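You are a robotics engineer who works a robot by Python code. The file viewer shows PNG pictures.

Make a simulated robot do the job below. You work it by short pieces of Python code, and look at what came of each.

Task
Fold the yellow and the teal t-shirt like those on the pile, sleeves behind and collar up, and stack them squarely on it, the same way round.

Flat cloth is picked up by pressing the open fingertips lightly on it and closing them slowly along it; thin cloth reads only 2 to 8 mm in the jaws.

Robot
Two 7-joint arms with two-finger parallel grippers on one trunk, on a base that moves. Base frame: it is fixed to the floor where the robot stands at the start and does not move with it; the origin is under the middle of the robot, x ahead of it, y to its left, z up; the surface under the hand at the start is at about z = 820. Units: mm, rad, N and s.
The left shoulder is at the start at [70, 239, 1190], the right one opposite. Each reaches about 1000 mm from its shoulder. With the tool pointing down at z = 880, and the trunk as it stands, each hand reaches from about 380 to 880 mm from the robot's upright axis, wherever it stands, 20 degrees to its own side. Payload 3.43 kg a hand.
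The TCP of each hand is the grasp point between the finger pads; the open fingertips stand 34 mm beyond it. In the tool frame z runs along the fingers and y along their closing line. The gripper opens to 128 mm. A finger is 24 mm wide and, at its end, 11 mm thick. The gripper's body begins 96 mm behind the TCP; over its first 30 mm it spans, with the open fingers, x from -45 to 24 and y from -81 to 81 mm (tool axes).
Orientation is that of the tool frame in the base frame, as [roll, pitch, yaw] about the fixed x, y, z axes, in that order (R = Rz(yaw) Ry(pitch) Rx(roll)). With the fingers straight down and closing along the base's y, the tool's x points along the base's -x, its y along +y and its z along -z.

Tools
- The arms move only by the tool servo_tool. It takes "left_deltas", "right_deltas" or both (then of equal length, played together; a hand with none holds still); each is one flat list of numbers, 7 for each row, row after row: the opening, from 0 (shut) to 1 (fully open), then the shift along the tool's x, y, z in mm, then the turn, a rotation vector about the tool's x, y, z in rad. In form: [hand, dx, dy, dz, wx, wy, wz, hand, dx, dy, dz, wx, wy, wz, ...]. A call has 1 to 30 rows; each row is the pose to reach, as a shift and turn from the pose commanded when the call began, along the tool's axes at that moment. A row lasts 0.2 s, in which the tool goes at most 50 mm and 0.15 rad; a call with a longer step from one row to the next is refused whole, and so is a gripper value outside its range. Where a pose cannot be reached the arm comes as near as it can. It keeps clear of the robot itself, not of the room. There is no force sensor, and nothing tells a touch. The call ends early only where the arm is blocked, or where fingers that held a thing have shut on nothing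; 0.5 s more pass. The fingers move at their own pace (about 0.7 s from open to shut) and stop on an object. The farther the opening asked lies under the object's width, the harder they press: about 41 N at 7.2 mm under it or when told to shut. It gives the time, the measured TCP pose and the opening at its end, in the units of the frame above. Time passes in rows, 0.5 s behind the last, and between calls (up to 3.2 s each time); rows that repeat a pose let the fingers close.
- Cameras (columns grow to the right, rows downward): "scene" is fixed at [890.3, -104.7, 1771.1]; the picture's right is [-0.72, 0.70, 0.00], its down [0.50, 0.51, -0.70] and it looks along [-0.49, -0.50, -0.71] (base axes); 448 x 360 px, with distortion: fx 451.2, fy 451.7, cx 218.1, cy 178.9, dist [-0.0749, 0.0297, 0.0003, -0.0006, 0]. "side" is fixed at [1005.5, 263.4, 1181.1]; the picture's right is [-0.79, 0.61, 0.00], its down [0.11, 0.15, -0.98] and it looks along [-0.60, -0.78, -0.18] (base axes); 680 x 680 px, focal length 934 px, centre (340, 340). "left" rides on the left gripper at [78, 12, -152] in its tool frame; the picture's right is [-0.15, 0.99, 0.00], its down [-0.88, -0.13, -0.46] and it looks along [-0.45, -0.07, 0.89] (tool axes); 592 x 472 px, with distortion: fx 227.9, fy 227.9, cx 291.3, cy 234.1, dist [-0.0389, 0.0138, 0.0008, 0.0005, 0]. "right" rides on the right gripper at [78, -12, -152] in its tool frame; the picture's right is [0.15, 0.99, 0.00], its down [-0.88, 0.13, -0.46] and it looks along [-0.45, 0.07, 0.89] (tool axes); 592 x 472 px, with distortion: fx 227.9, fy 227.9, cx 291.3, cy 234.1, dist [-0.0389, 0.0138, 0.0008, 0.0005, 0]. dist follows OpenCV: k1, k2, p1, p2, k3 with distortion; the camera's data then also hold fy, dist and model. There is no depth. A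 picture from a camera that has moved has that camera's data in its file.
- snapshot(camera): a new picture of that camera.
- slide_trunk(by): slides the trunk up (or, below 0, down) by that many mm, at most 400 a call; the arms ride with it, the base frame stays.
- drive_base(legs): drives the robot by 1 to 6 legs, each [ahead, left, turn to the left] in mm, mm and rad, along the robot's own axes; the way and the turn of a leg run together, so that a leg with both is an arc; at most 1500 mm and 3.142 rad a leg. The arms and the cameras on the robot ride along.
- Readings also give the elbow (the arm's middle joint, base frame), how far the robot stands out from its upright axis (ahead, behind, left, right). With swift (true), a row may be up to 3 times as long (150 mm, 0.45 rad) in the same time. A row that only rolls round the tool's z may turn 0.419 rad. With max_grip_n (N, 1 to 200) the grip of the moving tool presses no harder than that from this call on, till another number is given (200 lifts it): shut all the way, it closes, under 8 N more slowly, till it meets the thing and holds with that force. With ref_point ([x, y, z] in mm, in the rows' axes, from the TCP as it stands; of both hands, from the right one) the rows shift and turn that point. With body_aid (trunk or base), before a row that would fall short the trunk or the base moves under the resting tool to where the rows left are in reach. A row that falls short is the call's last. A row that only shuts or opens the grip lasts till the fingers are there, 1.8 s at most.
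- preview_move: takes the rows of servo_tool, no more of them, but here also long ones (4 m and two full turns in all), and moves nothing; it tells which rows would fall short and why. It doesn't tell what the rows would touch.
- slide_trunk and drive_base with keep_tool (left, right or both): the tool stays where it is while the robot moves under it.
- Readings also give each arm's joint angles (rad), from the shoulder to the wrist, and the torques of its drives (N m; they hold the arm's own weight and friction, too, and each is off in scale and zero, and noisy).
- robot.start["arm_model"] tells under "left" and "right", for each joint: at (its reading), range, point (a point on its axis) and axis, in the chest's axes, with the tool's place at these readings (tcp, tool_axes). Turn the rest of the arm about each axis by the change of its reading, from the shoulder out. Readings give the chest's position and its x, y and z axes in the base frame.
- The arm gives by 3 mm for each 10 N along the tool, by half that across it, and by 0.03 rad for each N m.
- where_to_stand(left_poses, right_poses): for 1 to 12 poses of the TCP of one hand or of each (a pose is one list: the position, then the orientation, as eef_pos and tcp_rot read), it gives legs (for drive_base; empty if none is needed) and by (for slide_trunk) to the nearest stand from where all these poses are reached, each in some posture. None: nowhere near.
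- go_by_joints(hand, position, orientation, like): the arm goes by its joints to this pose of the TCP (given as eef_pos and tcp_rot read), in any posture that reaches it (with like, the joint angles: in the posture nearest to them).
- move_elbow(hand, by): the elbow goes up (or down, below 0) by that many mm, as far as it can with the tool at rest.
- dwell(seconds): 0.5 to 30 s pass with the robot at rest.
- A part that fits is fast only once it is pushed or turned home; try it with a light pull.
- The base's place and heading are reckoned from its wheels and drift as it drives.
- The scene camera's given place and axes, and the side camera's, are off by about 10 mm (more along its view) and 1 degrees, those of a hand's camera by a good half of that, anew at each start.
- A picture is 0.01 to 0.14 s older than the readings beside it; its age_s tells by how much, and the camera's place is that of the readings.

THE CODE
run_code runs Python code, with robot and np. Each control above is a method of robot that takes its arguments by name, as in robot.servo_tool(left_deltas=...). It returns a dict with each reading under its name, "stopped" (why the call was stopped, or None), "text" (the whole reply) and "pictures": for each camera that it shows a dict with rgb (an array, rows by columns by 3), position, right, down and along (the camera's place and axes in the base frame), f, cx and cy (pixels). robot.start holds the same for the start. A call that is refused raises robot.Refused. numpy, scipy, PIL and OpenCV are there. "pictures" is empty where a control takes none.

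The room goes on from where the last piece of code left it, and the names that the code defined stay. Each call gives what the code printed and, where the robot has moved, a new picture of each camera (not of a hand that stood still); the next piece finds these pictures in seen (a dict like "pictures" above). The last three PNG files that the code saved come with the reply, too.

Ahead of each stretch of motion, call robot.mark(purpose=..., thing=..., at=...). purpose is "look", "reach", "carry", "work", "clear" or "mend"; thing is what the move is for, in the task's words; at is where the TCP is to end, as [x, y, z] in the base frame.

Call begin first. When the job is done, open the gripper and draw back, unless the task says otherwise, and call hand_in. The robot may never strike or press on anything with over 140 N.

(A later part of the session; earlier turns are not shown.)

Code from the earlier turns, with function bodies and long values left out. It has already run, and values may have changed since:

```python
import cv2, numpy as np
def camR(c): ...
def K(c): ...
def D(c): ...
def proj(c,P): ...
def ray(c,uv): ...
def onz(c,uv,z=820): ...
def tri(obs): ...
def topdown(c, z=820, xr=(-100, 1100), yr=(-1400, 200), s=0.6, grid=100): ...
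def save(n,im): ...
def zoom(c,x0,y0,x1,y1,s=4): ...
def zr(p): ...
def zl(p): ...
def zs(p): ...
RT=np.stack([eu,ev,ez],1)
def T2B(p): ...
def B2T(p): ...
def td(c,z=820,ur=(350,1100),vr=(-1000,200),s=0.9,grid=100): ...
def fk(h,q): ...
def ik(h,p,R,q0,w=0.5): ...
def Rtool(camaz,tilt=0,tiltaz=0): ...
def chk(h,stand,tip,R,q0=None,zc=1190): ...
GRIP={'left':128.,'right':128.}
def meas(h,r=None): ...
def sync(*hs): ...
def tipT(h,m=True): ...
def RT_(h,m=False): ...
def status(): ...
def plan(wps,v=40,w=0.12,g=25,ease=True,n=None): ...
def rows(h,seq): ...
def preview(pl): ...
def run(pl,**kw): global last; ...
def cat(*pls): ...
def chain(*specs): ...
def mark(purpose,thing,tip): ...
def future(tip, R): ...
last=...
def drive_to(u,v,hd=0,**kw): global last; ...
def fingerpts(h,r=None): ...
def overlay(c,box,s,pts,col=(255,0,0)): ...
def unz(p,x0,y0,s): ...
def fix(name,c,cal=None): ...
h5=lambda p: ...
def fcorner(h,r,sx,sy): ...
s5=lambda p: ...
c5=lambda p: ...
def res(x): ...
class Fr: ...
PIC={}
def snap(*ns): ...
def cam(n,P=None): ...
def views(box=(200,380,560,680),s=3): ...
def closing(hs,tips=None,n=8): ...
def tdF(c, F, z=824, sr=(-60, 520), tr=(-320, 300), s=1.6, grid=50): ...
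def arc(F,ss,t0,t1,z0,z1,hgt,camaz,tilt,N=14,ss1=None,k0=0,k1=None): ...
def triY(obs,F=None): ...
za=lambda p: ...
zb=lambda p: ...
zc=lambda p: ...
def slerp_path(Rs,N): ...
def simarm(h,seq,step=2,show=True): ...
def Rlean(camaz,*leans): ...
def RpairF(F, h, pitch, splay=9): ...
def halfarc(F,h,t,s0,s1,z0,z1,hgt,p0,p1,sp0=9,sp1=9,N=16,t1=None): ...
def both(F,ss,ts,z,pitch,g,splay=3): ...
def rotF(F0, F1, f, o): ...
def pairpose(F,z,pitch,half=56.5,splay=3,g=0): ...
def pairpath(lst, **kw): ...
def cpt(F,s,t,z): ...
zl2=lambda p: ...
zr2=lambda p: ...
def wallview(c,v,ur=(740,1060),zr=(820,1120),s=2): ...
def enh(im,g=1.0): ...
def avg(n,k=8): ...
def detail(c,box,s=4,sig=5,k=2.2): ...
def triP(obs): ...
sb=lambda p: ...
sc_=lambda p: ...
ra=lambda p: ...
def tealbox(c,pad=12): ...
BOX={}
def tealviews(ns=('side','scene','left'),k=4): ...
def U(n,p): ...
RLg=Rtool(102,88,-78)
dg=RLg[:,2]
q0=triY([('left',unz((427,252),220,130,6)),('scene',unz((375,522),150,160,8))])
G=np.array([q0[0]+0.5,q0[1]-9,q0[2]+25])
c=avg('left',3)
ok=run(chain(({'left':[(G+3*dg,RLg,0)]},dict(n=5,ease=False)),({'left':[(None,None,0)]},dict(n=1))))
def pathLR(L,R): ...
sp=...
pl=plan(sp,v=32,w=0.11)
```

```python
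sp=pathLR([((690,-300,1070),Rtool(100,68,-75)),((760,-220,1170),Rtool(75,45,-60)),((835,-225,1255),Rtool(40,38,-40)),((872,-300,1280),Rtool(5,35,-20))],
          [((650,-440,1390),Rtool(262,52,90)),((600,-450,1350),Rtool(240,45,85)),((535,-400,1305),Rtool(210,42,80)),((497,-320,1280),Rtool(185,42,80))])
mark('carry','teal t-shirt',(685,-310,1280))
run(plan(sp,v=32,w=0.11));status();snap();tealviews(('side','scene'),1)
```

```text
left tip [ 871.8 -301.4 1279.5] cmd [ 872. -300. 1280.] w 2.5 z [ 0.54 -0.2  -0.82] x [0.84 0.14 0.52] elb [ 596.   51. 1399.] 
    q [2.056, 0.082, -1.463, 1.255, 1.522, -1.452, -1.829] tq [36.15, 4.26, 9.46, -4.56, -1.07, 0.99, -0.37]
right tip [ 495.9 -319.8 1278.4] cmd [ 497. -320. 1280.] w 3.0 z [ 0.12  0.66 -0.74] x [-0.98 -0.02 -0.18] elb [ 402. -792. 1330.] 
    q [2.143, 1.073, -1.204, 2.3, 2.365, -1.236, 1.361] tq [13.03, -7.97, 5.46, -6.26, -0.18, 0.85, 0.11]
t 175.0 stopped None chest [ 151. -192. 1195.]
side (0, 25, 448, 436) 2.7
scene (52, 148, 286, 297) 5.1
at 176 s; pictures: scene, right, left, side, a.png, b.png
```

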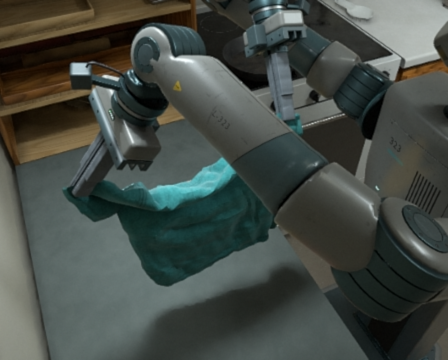

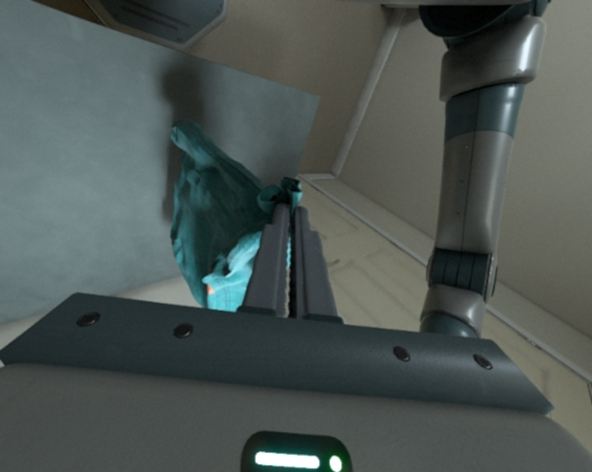

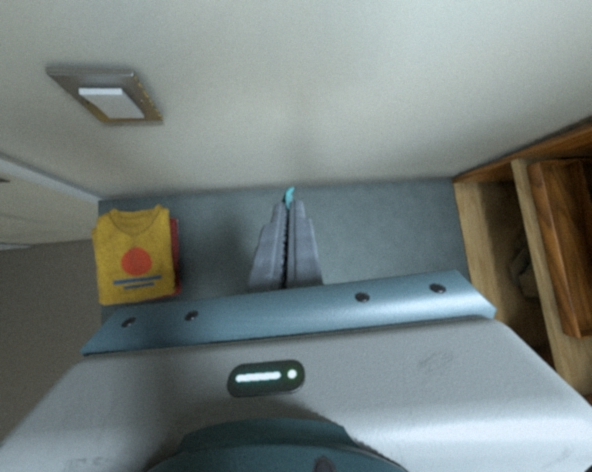

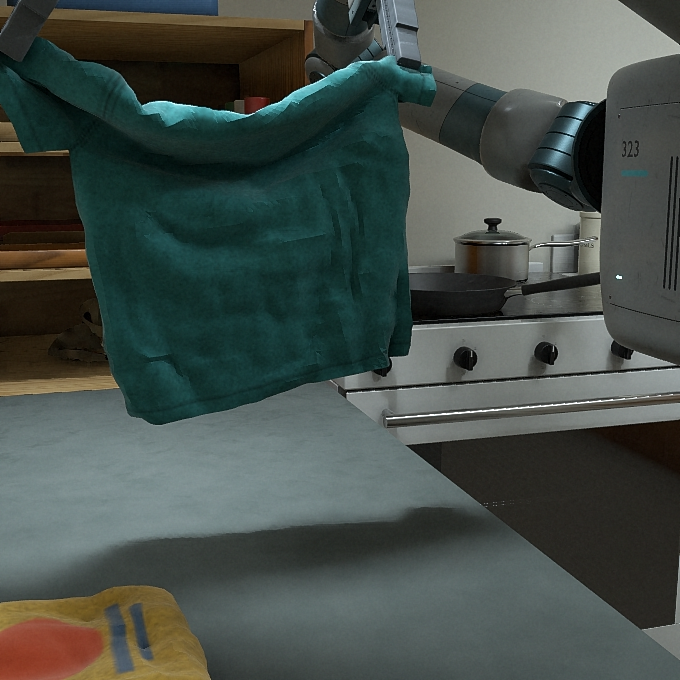

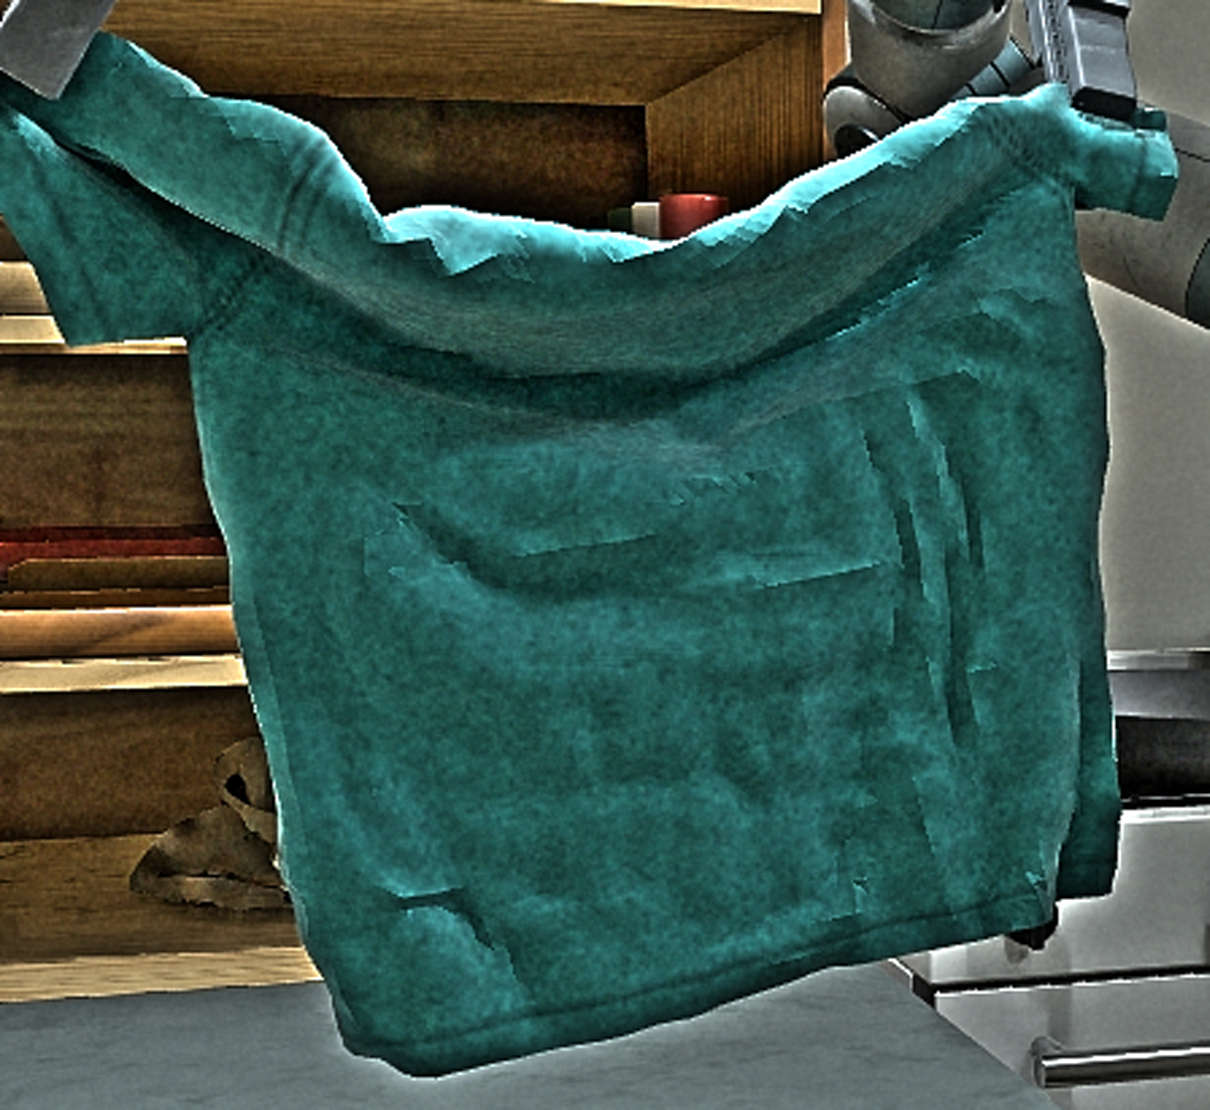

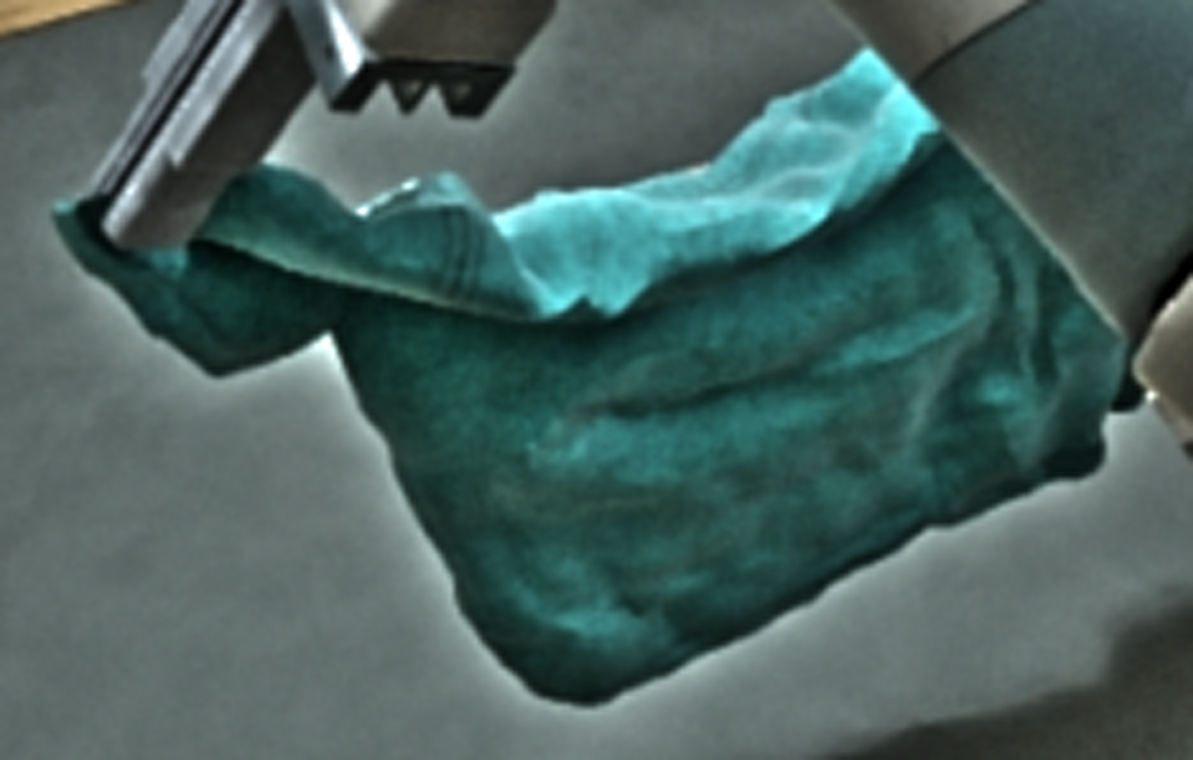

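```python
mark('carry','teal t-shirt',(710,-465,850))
drive_to(108,-296,0,keep_tool='both');status()
lay=pathLR([((895,-200,1240),Rtool(5,30,-5)),((905,-130,1185),Rtool(5,28,0)),((905,-150,1150),Rtool(5,28,0)),((905,-260,1060),Rtool(5,28,-8)),((905,-400,945),Rtool(5,32,-22)),((903,-490,862),Rtool(5,36,-30))],
           [((505,-205,1205),Rtool(185,42,82)),((513,-130,1137),Rtool(185,42,85)),((513,-150,1102),Rtool(185,42,85)),((513,-245,1020),Rtool(185,38,95)),((513,-365,925),Rtool(185,28,115)),((513,-440,858),Rtool(185,22,135))])
pl=plan(lay,v=30);preview(pl)
o=simarm('right',pl['right'],5);o=simarm('left',pl['left'],5)
```

```text
base [ 107.4 -294.7    0. ] 0.06106872944735258 None
left tip [ 871.1 -301.8 1279.1] cmd [ 871.1 -301.8 1279.1] w 2.5 z [ 0.54 -0.19 -0.82] x [0.84 0.14 0.52] elb [ 552.   20. 1384.] 
    q [2.028, 0.246, -1.461, 1.272, 1.534, -1.442, -1.99] tq [38.18, 1.08, 9.34, -3.94, -0.77, 1.01, -0.35]
right tip [ 495.6 -319.7 1278.6] cmd [ 495.6 -319.7 1278.6] w 3.0 z [ 0.12  0.66 -0.74] x [-0.98 -0.02 -0.18] elb [ 441. -817. 1376.] 
    q [2.147, 0.799, -1.293, 2.227, 2.185, -1.107, 1.517] tq [16.15, -5.63, 6.98, -6.43, -0.07, 0.73, 0.02]
t 178.6 stopped None chest [ 110. -294. 1193.]
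26 rows; every row is in reach
[ 497. -308. 1271.] e 0.0 elb [ 450. -809. 1375.] wr [ 466. -485. 1472.] [ 2.13  0.78 -1.31  2.23  2.16 -1.08  1.53]
[ 507. -188. 1190.] e 0.0 elb [ 526. -703. 1375.] wr [ 484. -367. 1390.] [ 2.04  0.49 -1.46  2.24  1.81 -0.88  1.8 ]
[ 513. -167. 1087.] e 0.0 elb [ 562. -677. 1312.] wr [ 503. -345. 1290.] [ 1.87  0.43 -1.58  2.28  1.55 -0.81  1.89]
[ 513. -264. 1005.] e 0.0 elb [ 536. -759. 1250.] wr [ 534. -422. 1223.] [ 1.73  0.64 -1.67  2.32  1.69 -0.85  1.58]
[ 513. -360.  929.] e 0.0 elb [ 505. -806. 1217.] wr [ 565. -477. 1167.] [ 1.66  0.77 -1.77  2.26  1.81 -1.    1.3 ]
[ 513. -440.  858.] e 0.0 elb [ 490. -824. 1196.] wr [ 585. -512. 1108.] [ 1.61  0.83 -1.88  2.19  1.78 -1.13  1.17]
[ 513. -440.  858.] e 0.0 elb [ 490. -824. 1196.] wr [ 585. -512. 1108.] [ 1.61  0.83 -1.88  2.19  1.78 -1.13  1.17]
[ 874. -291. 1275.] e 0.0 elb [ 555.   21. 1380.] wr [ 730. -243. 1498.] [ 2.02  0.24 -1.47  1.25  1.53 -1.45 -2.02]
[ 897. -184. 1228.] e 0.0 elb [ 552.   67. 1361.] wr [ 765. -175. 1463.] [ 1.99  0.35 -1.55  1.25  1.51 -1.51 -2.15]
[ 905. -170. 1134.] e 0.0 elb [ 563.   87. 1314.] wr [ 778. -167. 1372.] [ 1.88  0.4  -1.6   1.35  1.43 -1.43 -2.09]
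[ 905. -282. 1042.] e 0.0 elb [ 592.   23. 1264.] wr [ 778. -259. 1279.] [ 1.74  0.25 -1.62  1.34  1.34 -1.3  -1.92]
[ 905. -394.  950.] e 0.0 elb [ 605.  -49. 1200.] wr [ 773. -342. 1180.] [ 1.59  0.08 -1.65  1.23  1.2  -1.12 -1.8 ]
[ 903. -490.  862.] e 0.0 elb [ 594. -124. 1134.] wr [ 766. -411. 1080.] [ 1.44 -0.1  -1.68  1.02  1.08 -0.93 -1.75]
[ 903. -490.  862.] e 0.0 elb [ 594. -124. 1134.] wr [ 766. -411. 1080.] [ 1.44 -0.1  -1.68  1.02  1.08 -0.93 -1.75]
at 179 s; pictures: scene, side
```

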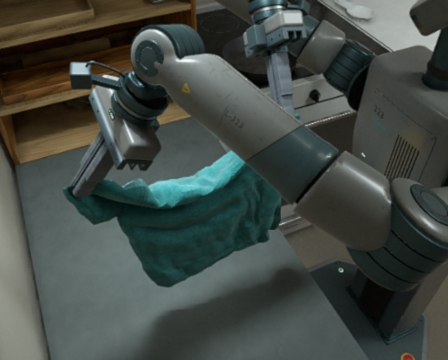

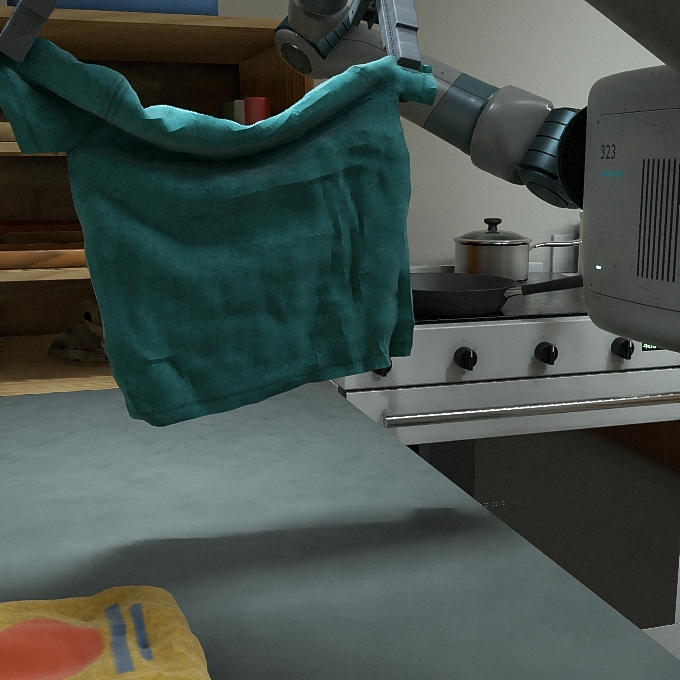

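```python
l1={h:v[:4] for h,v in lay.items()}
l1['left'].append(((905,-410,975),Rtool(5,32,-22),0));l1['right'].append(((513,-370,965),Rtool(185,30,112),0))
run(plan(l1,v=30));status();snap()
save('a',detail(PIC['side'],(0,280,450,620),2.7,7,1.6));save('b',detail(PIC['scene'],(30,130,300,360),4,7,1.6));save('c',detail(PIC['right'],(130,80,450,330),3.5,7,1.6))
```

```text
left tip [ 905.5 -409.9  975.7] cmd [ 905. -410.  975.] w 2.5 z [ 0.49 -0.2  -0.85] x [0.87 0.14 0.47] elb [ 604.  -59. 1217.] 
    q [1.635, 0.063, -1.635, 1.23, 1.229, -1.147, -1.789] tq [42.81, 2.41, 10.18, -2.21, -0.95, 0.82, -0.32]
right tip [ 512.8 -370.9  964.7] cmd [ 513. -370.  965.] w 3.0 z [-0.19  0.46 -0.87] x [-0.98 -0.12  0.15] elb [ 489. -822. 1247.] 
    q [1.768, 0.815, -1.787, 2.292, 1.911, -0.979, 1.269] tq [19.55, -2.32, 8.44, -0.32, 0.33, 0.46, -0.03]
t 186.6 stopped None chest [ 111. -295. 1191.]
at 187 s; pictures: scene, right, left, side, a.png, b.png, c.png
```

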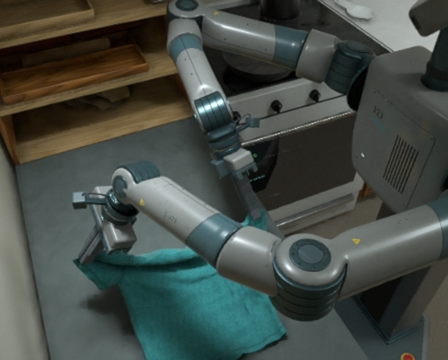

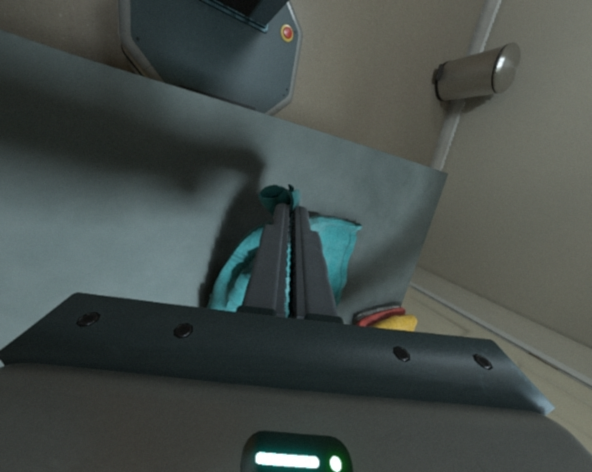

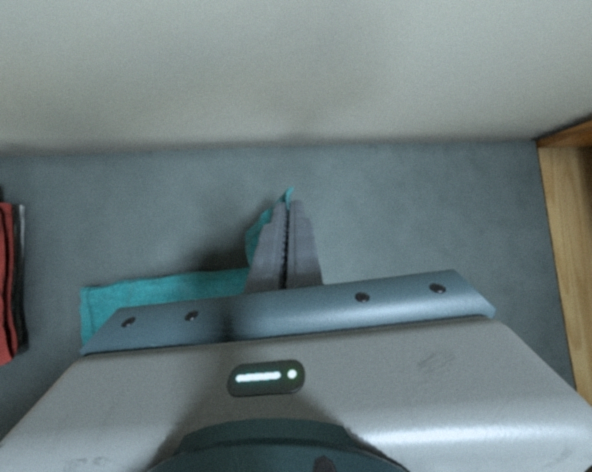

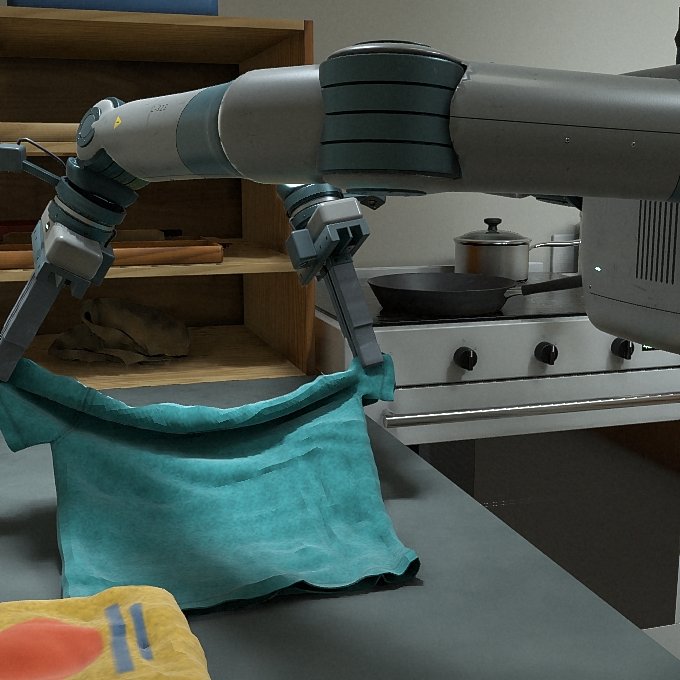

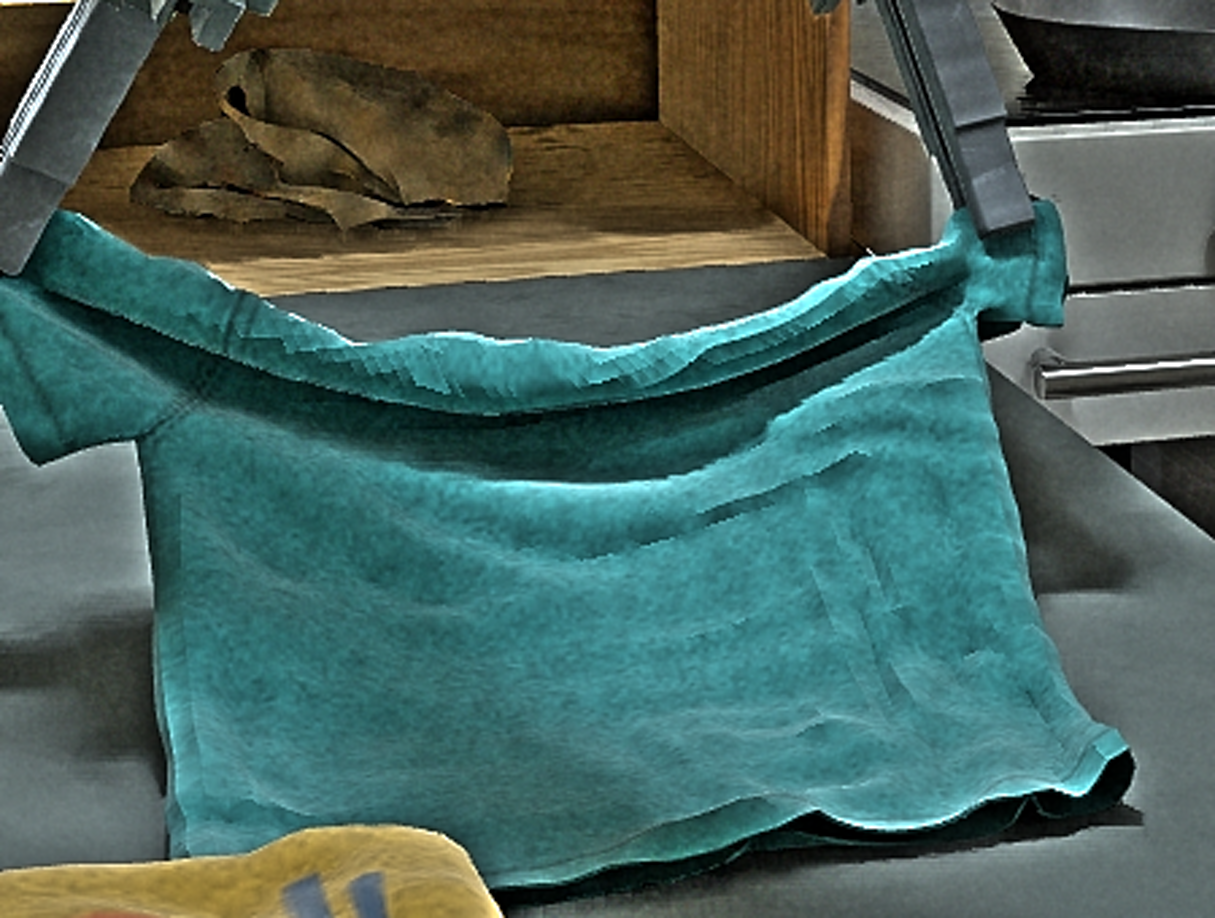

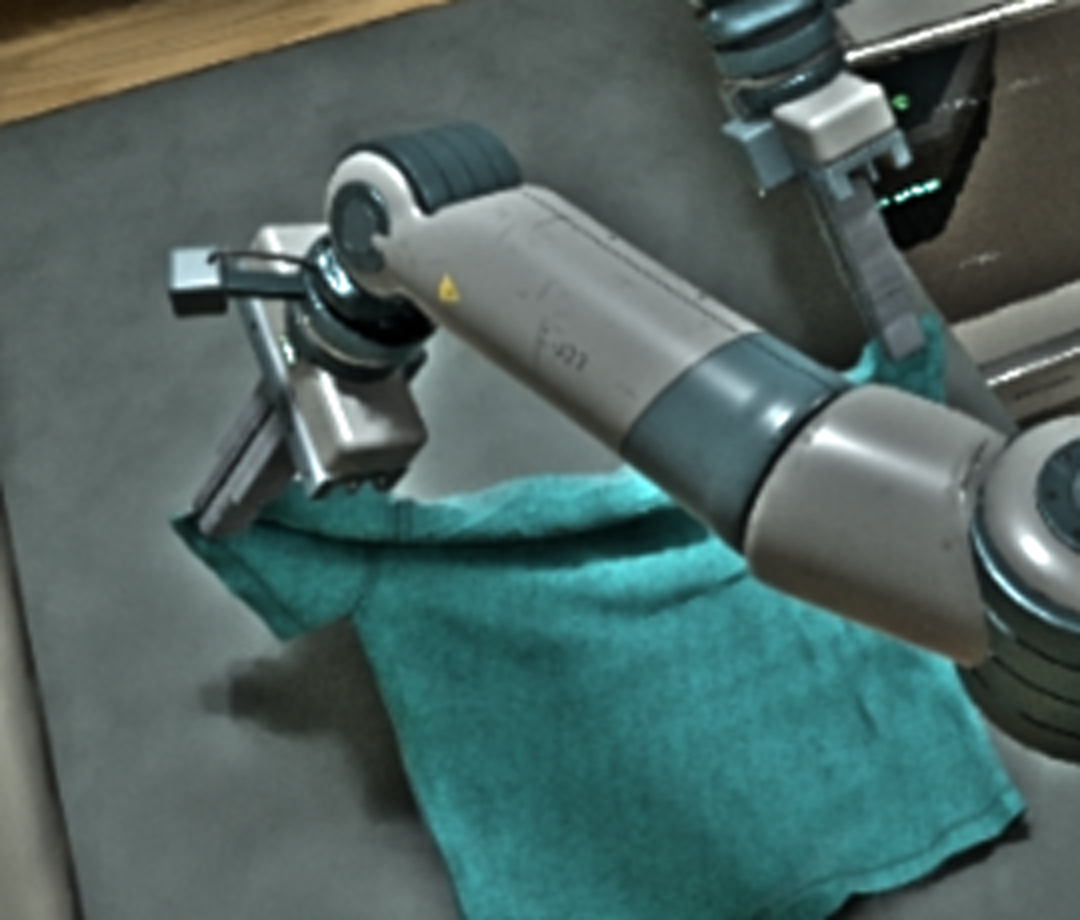

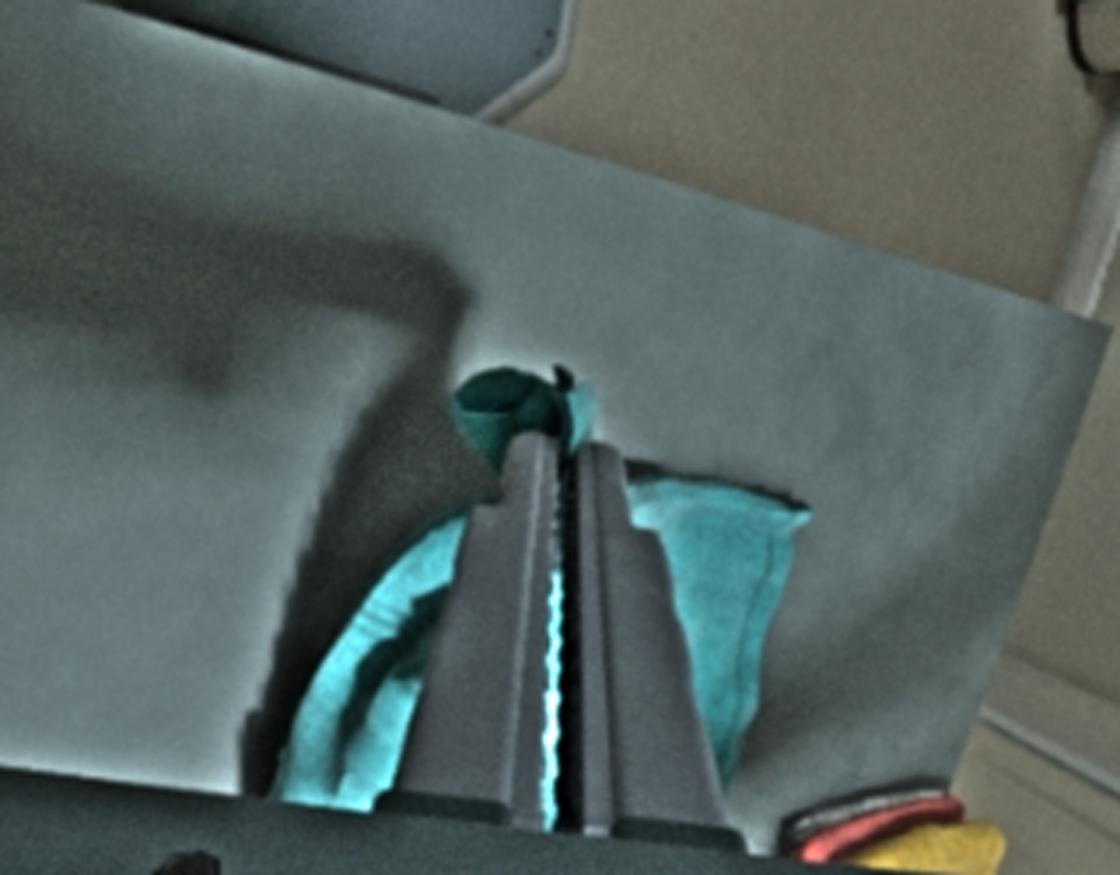

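```python
import inspect
status()
snap()
from PIL import Image
save('a_scene.png',np.array(Image.fromarray(PIC['scene']['rgb']).resize((1344,1080),Image.LANCZOS)))
save('a_side.png',np.array(Image.fromarray(PIC['side']['rgb']).resize((1020,1020),Image.LANCZOS)))
save('a_hands.png',np.hstack([PIC['left']['rgb'],PIC['right']['rgb']]))
```

```text
left tip [ 905.5 -409.9  975.7] cmd [ 905. -410.  975.] w 2.5 z [ 0.49 -0.2  -0.85] x [0.87 0.14 0.47] elb [ 604.  -59. 1217.] 
    q [1.635, 0.063, -1.635, 1.23, 1.229, -1.147, -1.789] tq [42.81, 2.41, 10.18, -2.21, -0.95, 0.82, -0.32]
right tip [ 512.8 -370.9  964.7] cmd [ 513. -370.  965.] w 3.0 z [-0.19  0.46 -0.87] x [-0.98 -0.12  0.15] elb [ 489. -822. 1247.] 
    q [1.768, 0.815, -1.787, 2.292, 1.911, -0.979, 1.269] tq [19.55, -2.32, 8.44, -0.32, 0.33, 0.46, -0.03]
t 186.6 stopped None chest [ 111. -295. 1191.]
at 187 s; pictures: a_scene.png.png, a_side.png.png, a_hands.png.png
```

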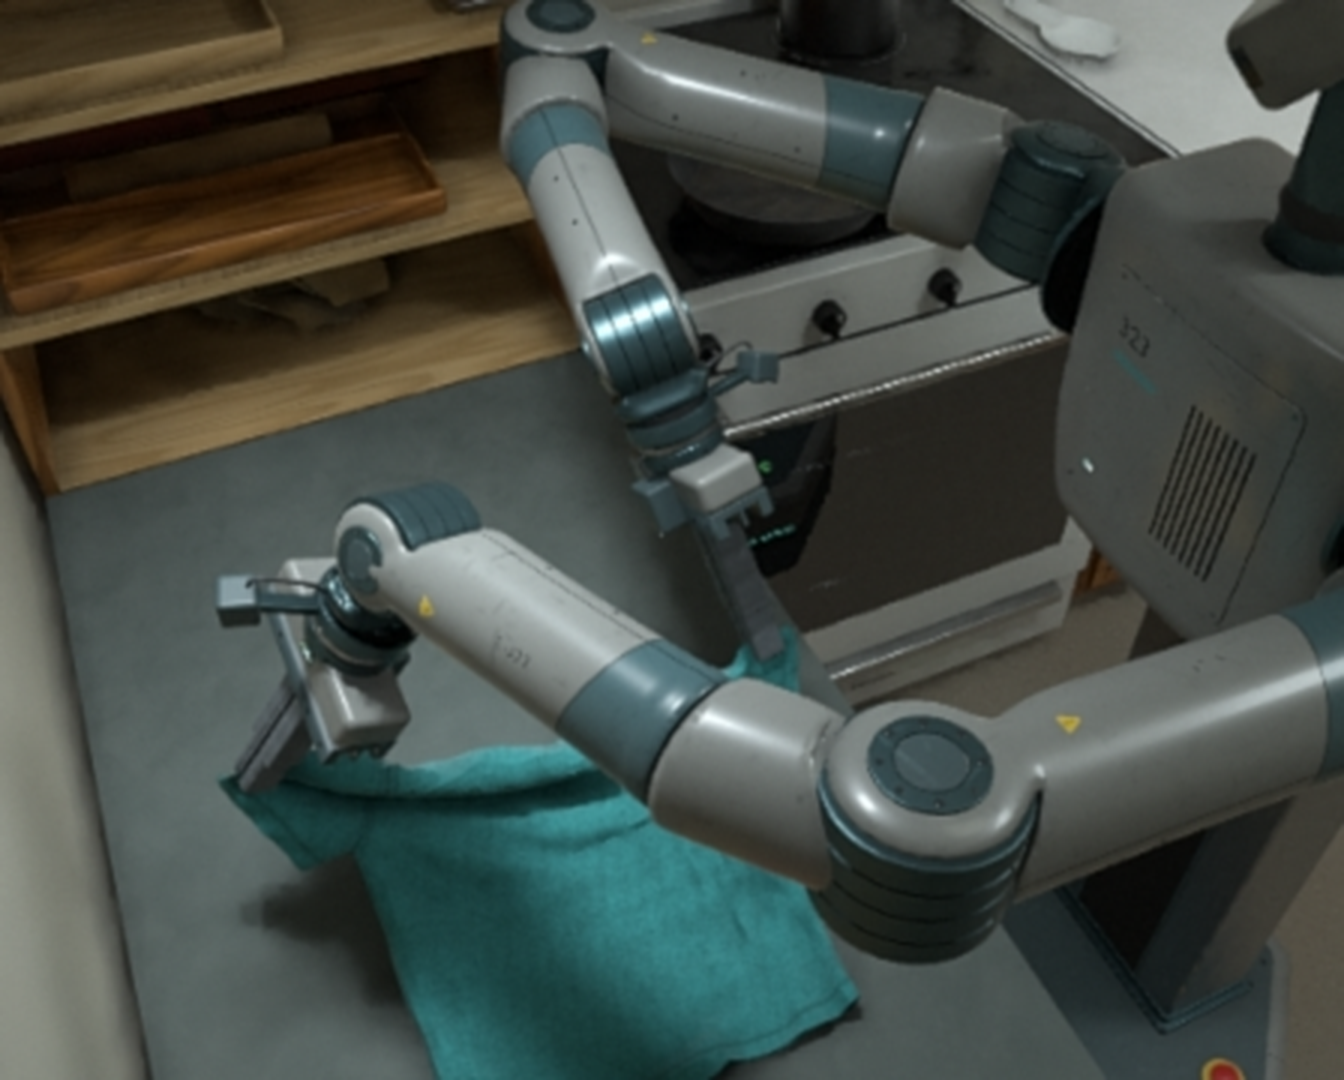

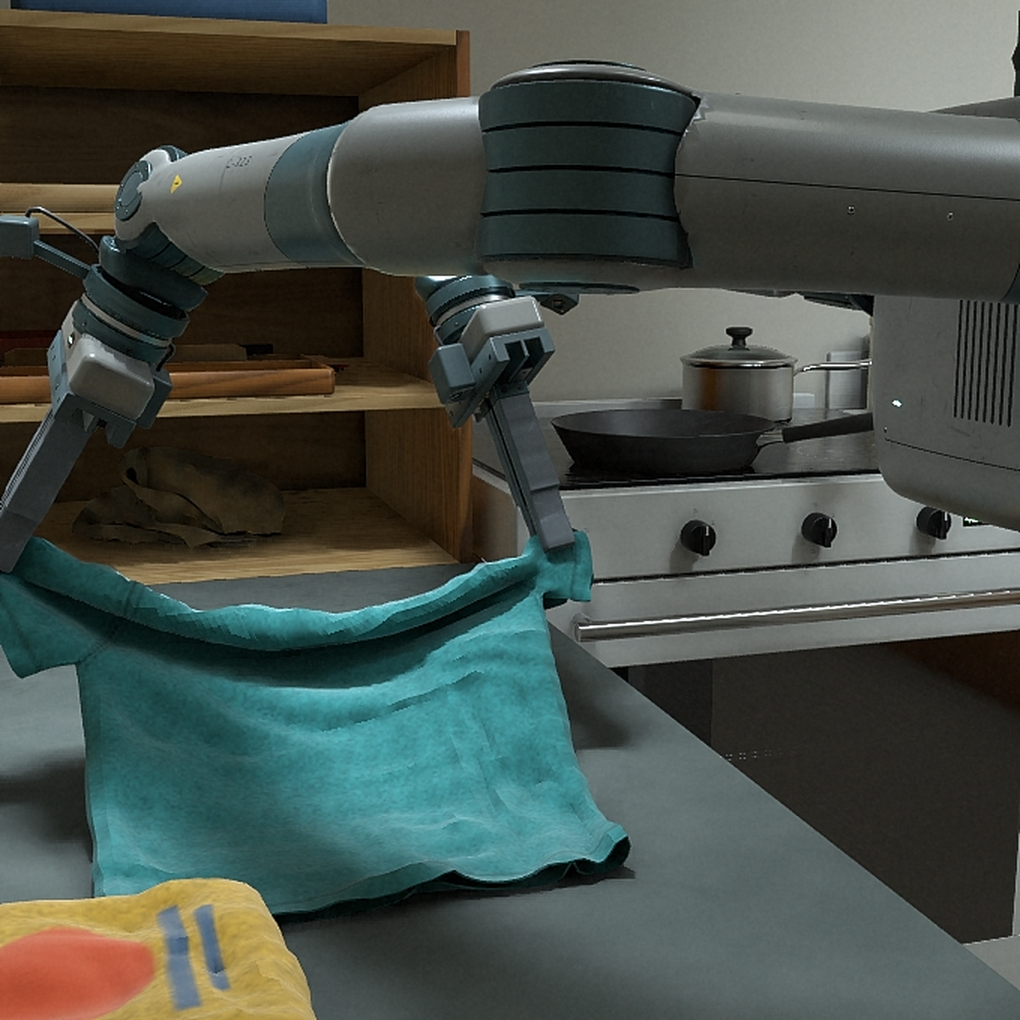

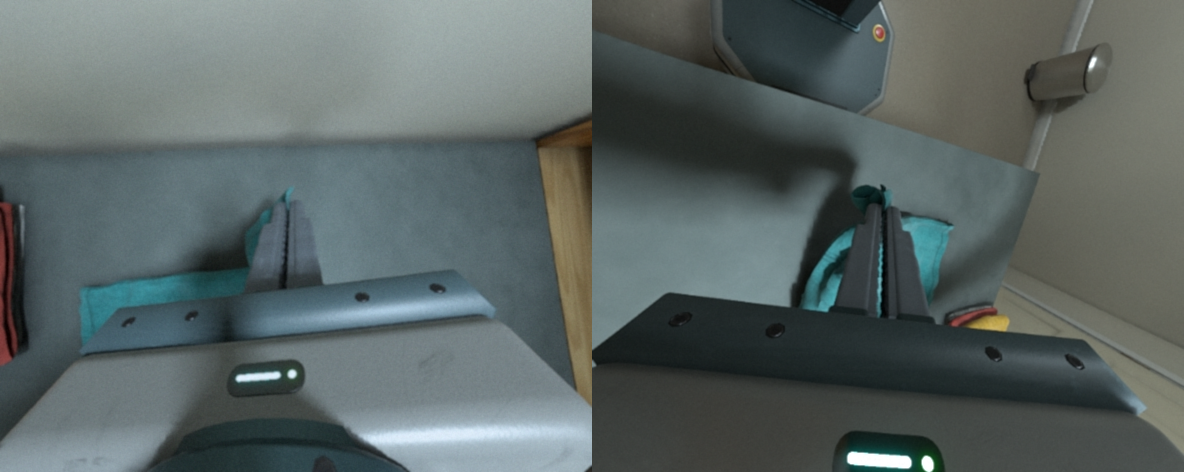

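```python
for n,f in zip(['right','side','scene'],'abc'):
    c=avg(n,6)
    if n=='right': b=(170,150,400,340);s=5
    elif n=='side': b=(0,330,440,640);s=2.8
    else: b=(60,190,310,360);s=5
    BOX[n]=(b[0],b[1],s);save(f,detail(c,b,s,sig=7,k=1.6))
for n in ['scene','side','right','left']:
    c=cam(n);print(n,B2T(np.array(c['position'])).round())
```

```text
scene [ 871.  214. 1780.]
side [ 848.  583. 1184.]
right [ 474. -471. 1128.]
left [ 876. -374. 1180.]
at 187 s; pictures: a.png, b.png, c.png
```

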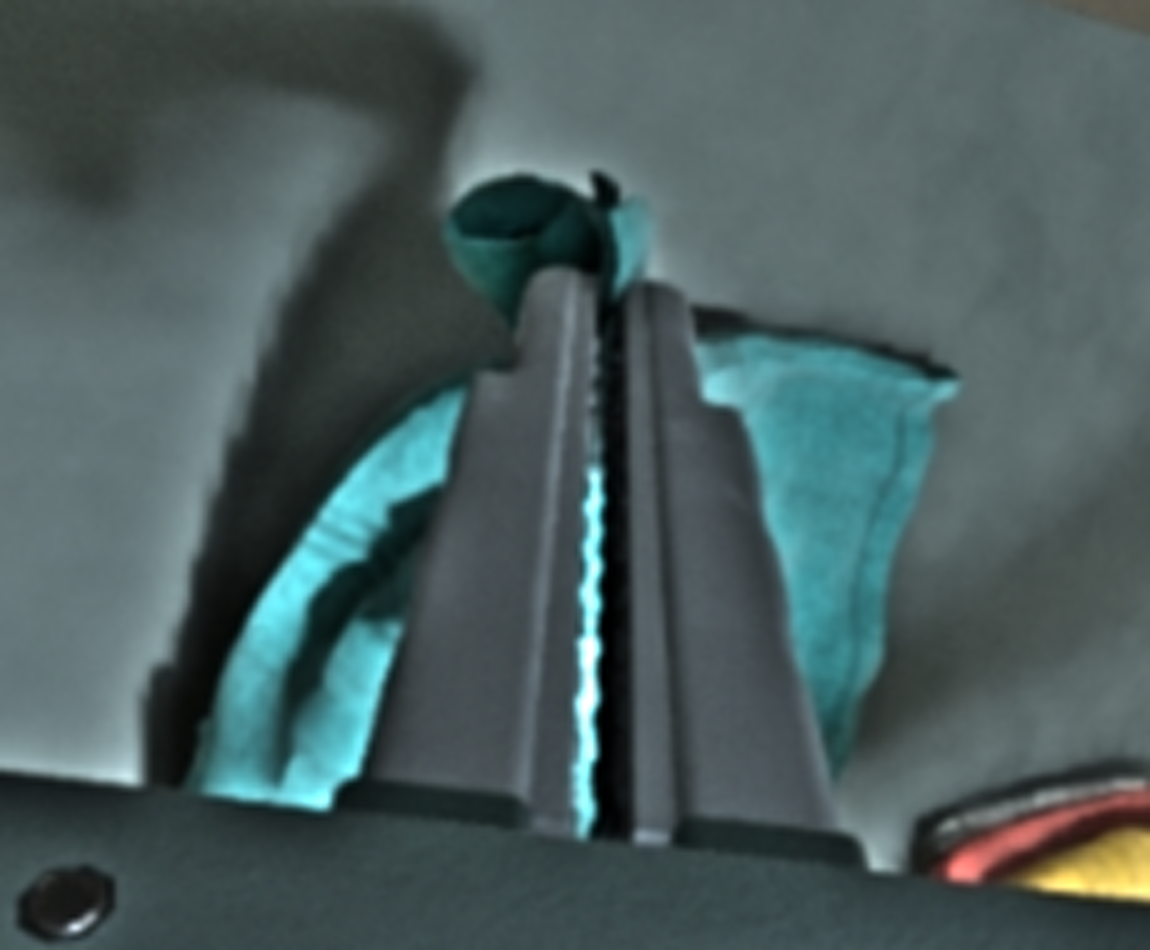

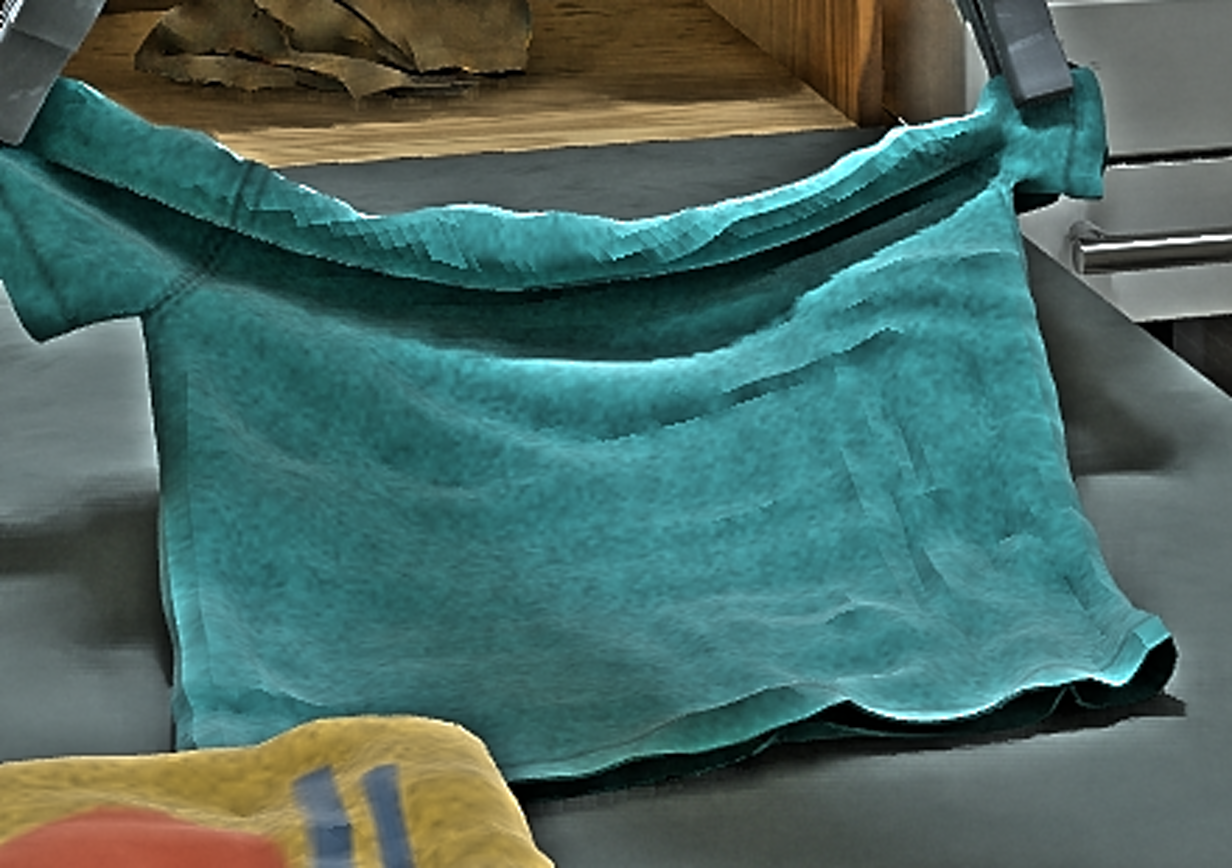

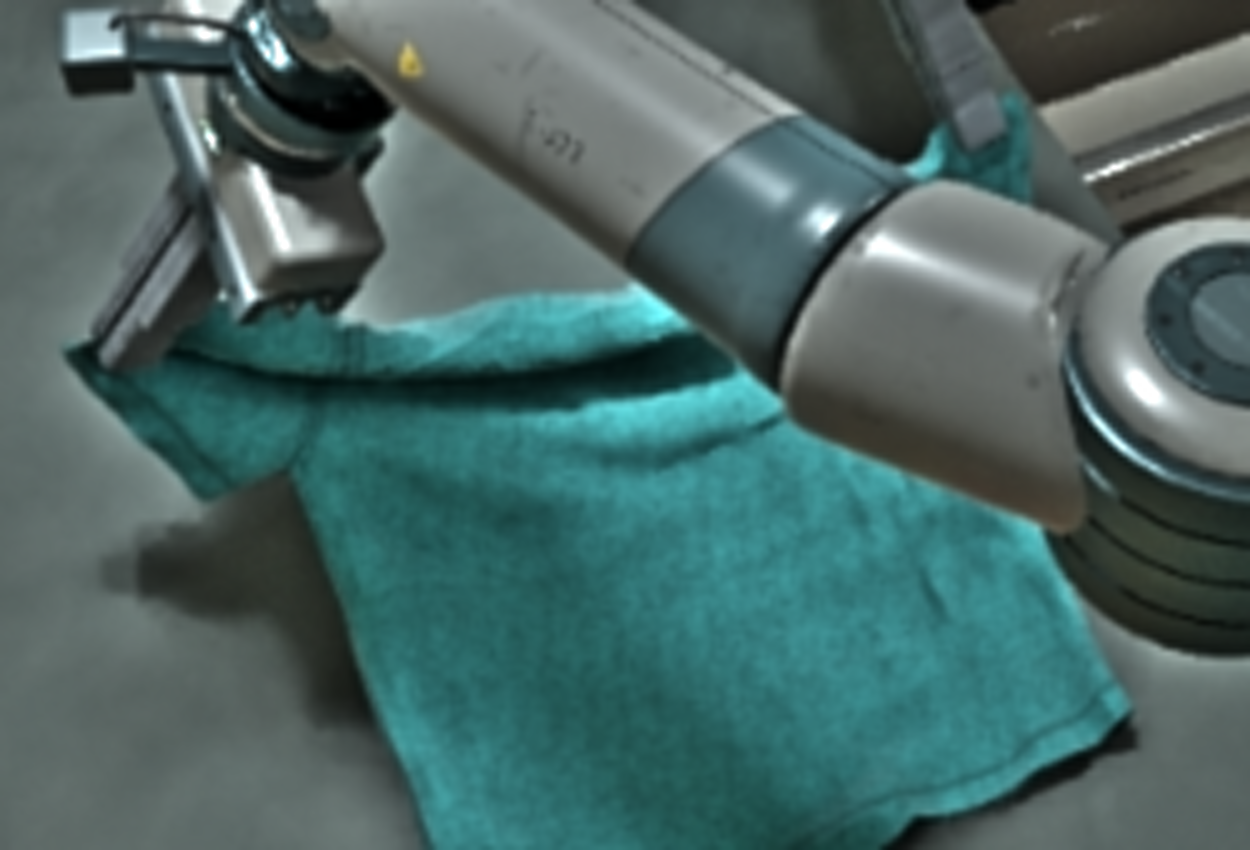

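```python
c=cam('right')
for p in [(200,780),(230,640),(330,480),(450,385),(290,760),(320,600),(420,500),(150,780),(145,690),(210,520),(290,310)]:
    uv=unz(p,*BOX['right'])
    print(p,[np.round(onz(c,uv,z)[:2]) for z in (821,860,900)])
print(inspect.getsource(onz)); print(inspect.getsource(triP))
for nm,a,b in [('armpit far',(145,315),(295,462)),('cuff low',(42,340),(208,498)),('hem near',(1172,635),(1130,712)),('sh seam ridge',(250,165),(350,325))]:
    print(nm,triP([U('side',a),U('scene',b)]))
```

```text
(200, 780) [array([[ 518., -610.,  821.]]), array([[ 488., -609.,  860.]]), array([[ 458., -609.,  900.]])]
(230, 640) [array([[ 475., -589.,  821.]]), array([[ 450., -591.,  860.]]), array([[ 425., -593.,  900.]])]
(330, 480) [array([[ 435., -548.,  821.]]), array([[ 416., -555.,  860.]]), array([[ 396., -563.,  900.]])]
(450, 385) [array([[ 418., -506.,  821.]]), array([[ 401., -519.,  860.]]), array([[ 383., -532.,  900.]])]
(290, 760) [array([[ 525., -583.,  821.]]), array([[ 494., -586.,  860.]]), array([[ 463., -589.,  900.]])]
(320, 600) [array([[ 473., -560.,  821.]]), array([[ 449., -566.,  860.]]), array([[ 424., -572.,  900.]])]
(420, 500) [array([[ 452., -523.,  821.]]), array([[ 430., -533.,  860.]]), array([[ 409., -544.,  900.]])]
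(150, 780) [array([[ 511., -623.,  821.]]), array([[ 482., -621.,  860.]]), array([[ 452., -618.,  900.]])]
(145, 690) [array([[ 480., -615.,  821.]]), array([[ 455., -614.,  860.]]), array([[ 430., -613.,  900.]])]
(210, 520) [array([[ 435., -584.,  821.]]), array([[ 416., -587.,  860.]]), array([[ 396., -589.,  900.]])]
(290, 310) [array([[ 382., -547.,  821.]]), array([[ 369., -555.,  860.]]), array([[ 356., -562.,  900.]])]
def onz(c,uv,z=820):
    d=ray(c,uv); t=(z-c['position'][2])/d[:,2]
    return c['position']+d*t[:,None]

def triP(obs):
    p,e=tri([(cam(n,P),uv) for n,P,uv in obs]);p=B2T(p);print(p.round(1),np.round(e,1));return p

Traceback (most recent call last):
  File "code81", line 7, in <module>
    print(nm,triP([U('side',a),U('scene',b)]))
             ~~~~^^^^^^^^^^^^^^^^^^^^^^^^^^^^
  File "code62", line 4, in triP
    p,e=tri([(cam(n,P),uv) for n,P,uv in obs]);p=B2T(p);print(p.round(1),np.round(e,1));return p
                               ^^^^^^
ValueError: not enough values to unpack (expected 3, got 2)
at 187 s; pictures: none, as the robot has not moved
```

```python
def oz(n,p,z,c=None):
    c=cam(n) if c is None else c
    return B2T(onz(c,unz(p,*BOX[n]),z)[0])
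def tr2(*obs):
    p,e=tri([(cam(n),unz(px,*BOX[n])) for n,px in obs]);return B2T(p).round(),np.round(e,1)
for p in [(200,780),(230,640),(330,480),(450,385),(290,760),(320,600),(420,500),(150,780),(145,690),(210,520),(290,310)]:
    print(p,[oz('right',p,z)[:2].round() for z in (821,860,900)])
for nm,a,b in [('armpit far',(145,315),(295,462)),('cuff low',(42,340),(208,498)),('hem near',(1172,635),(1130,712)),('sh seam ridge',(250,165),(350,325))]:
    print(nm,tr2(('side',a),('scene',b)))
for p in [(400,328),(520,295),(640,288),(480,378),(620,355)]:
    print('scene',p,[oz('scene',p,z)[:2].round() for z in (860,890,920)])
for p in [(360,215),(480,205),(630,220),(800,185),(500,290)]:
    d=ray(cam('side'),unz(p,*BOX['side']))[0];o=B2T(cam('side')['position']);d=RT.T@d
    print('side',p,[(o+d*(vv-o[1])/d[1]).round() for vv in (-390,-420,-450)])
```

```text
(200, 780) [array([ 695., -396.]), array([ 667., -406.]), array([ 638., -415.])]
(230, 640) [array([ 647., -391.]), array([ 625., -401.]), array([ 603., -412.])]
(330, 480) [array([ 596., -366.]), array([ 581., -380.]), array([ 565., -393.])]
(450, 385) [array([ 566., -333.]), array([ 554., -350.]), array([ 542., -368.])]
(290, 760) [array([ 692., -368.]), array([ 665., -382.]), array([ 636., -395.])]
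(320, 600) [array([ 636., -365.]), array([ 615., -378.]), array([ 594., -392.])]
(420, 500) [array([ 603., -337.]), array([ 587., -354.]), array([ 570., -372.])]
(150, 780) [array([ 693., -411.]), array([ 665., -419.]), array([ 636., -426.])]
(145, 690) [array([ 662., -414.]), array([ 638., -421.]), array([ 613., -429.])]
(210, 520) [array([ 608., -400.]), array([ 591., -409.]), array([ 574., -418.])]
(290, 310) [array([ 546., -384.]), array([ 537., -395.]), array([ 527., -406.])]
armpit far (array([ 854., -368.,  911.]), array([0.3, 0.3]))
cuff low (array([ 892., -370.,  904.]), array([2.1, 2.1]))
hem near (array([ 551., -138.,  844.]), array([1., 1.]))
sh seam ridge (array([ 813., -395.,  957.]), array([0.5, 0.5]))
scene (400, 328) [array([ 784., -455.]), array([ 787., -433.]), array([ 790., -412.])]
scene (520, 295) [array([ 723., -450.]), array([ 728., -428.]), array([ 733., -406.])]
scene (640, 288) [array([ 667., -429.]), array([ 674., -408.]), array([ 680., -387.])]
scene (480, 378) [array([ 757., -411.]), array([ 761., -391.]), array([ 765., -370.])]
scene (620, 355) [array([ 691., -396.]), array([ 696., -376.]), array([ 702., -356.])]
side (360, 215) [array([ 775., -390.,  936.]), array([ 773., -420.,  929.]), array([ 771., -450.,  921.])]
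side (480, 205) [array([ 731., -390.,  937.]), array([ 727., -420.,  929.]), array([ 723., -450.,  921.])]
side (630, 220) [array([ 673., -390.,  926.]), array([ 668., -420.,  918.]), array([ 663., -450.,  910.])]
side (800, 185) [array([ 606., -390.,  935.]), array([ 598., -420.,  927.]), array([ 591., -450.,  919.])]
side (500, 290) [array([ 724., -390.,  903.]), array([ 720., -420.,  894.]), array([ 717., -450.,  885.])]
at 187 s; pictures: none, as the robot has not moved
```

```python
L=[((905,-418,945),Rtool(5,33,-26)),((905,-412,915),Rtool(5,34,-30)),((905,-395,888),Rtool(5,35,-32)),((905,-378,866),Rtool(5,35,-33))]
Rr_=[((513,-378,935),Rtool(185,20,116)),((513,-365,905),Rtool(185,12,125)),((513,-335,875),Rtool(185,7,150)),((513,-302,848),Rtool(185,5,180))]
pl=plan(pathLR(L,Rr_),v=18)
print(len(pl['left']));preview(pl)
```

```text
10
10 rows; every row is in reach
at 187 s; pictures: scene, side
```

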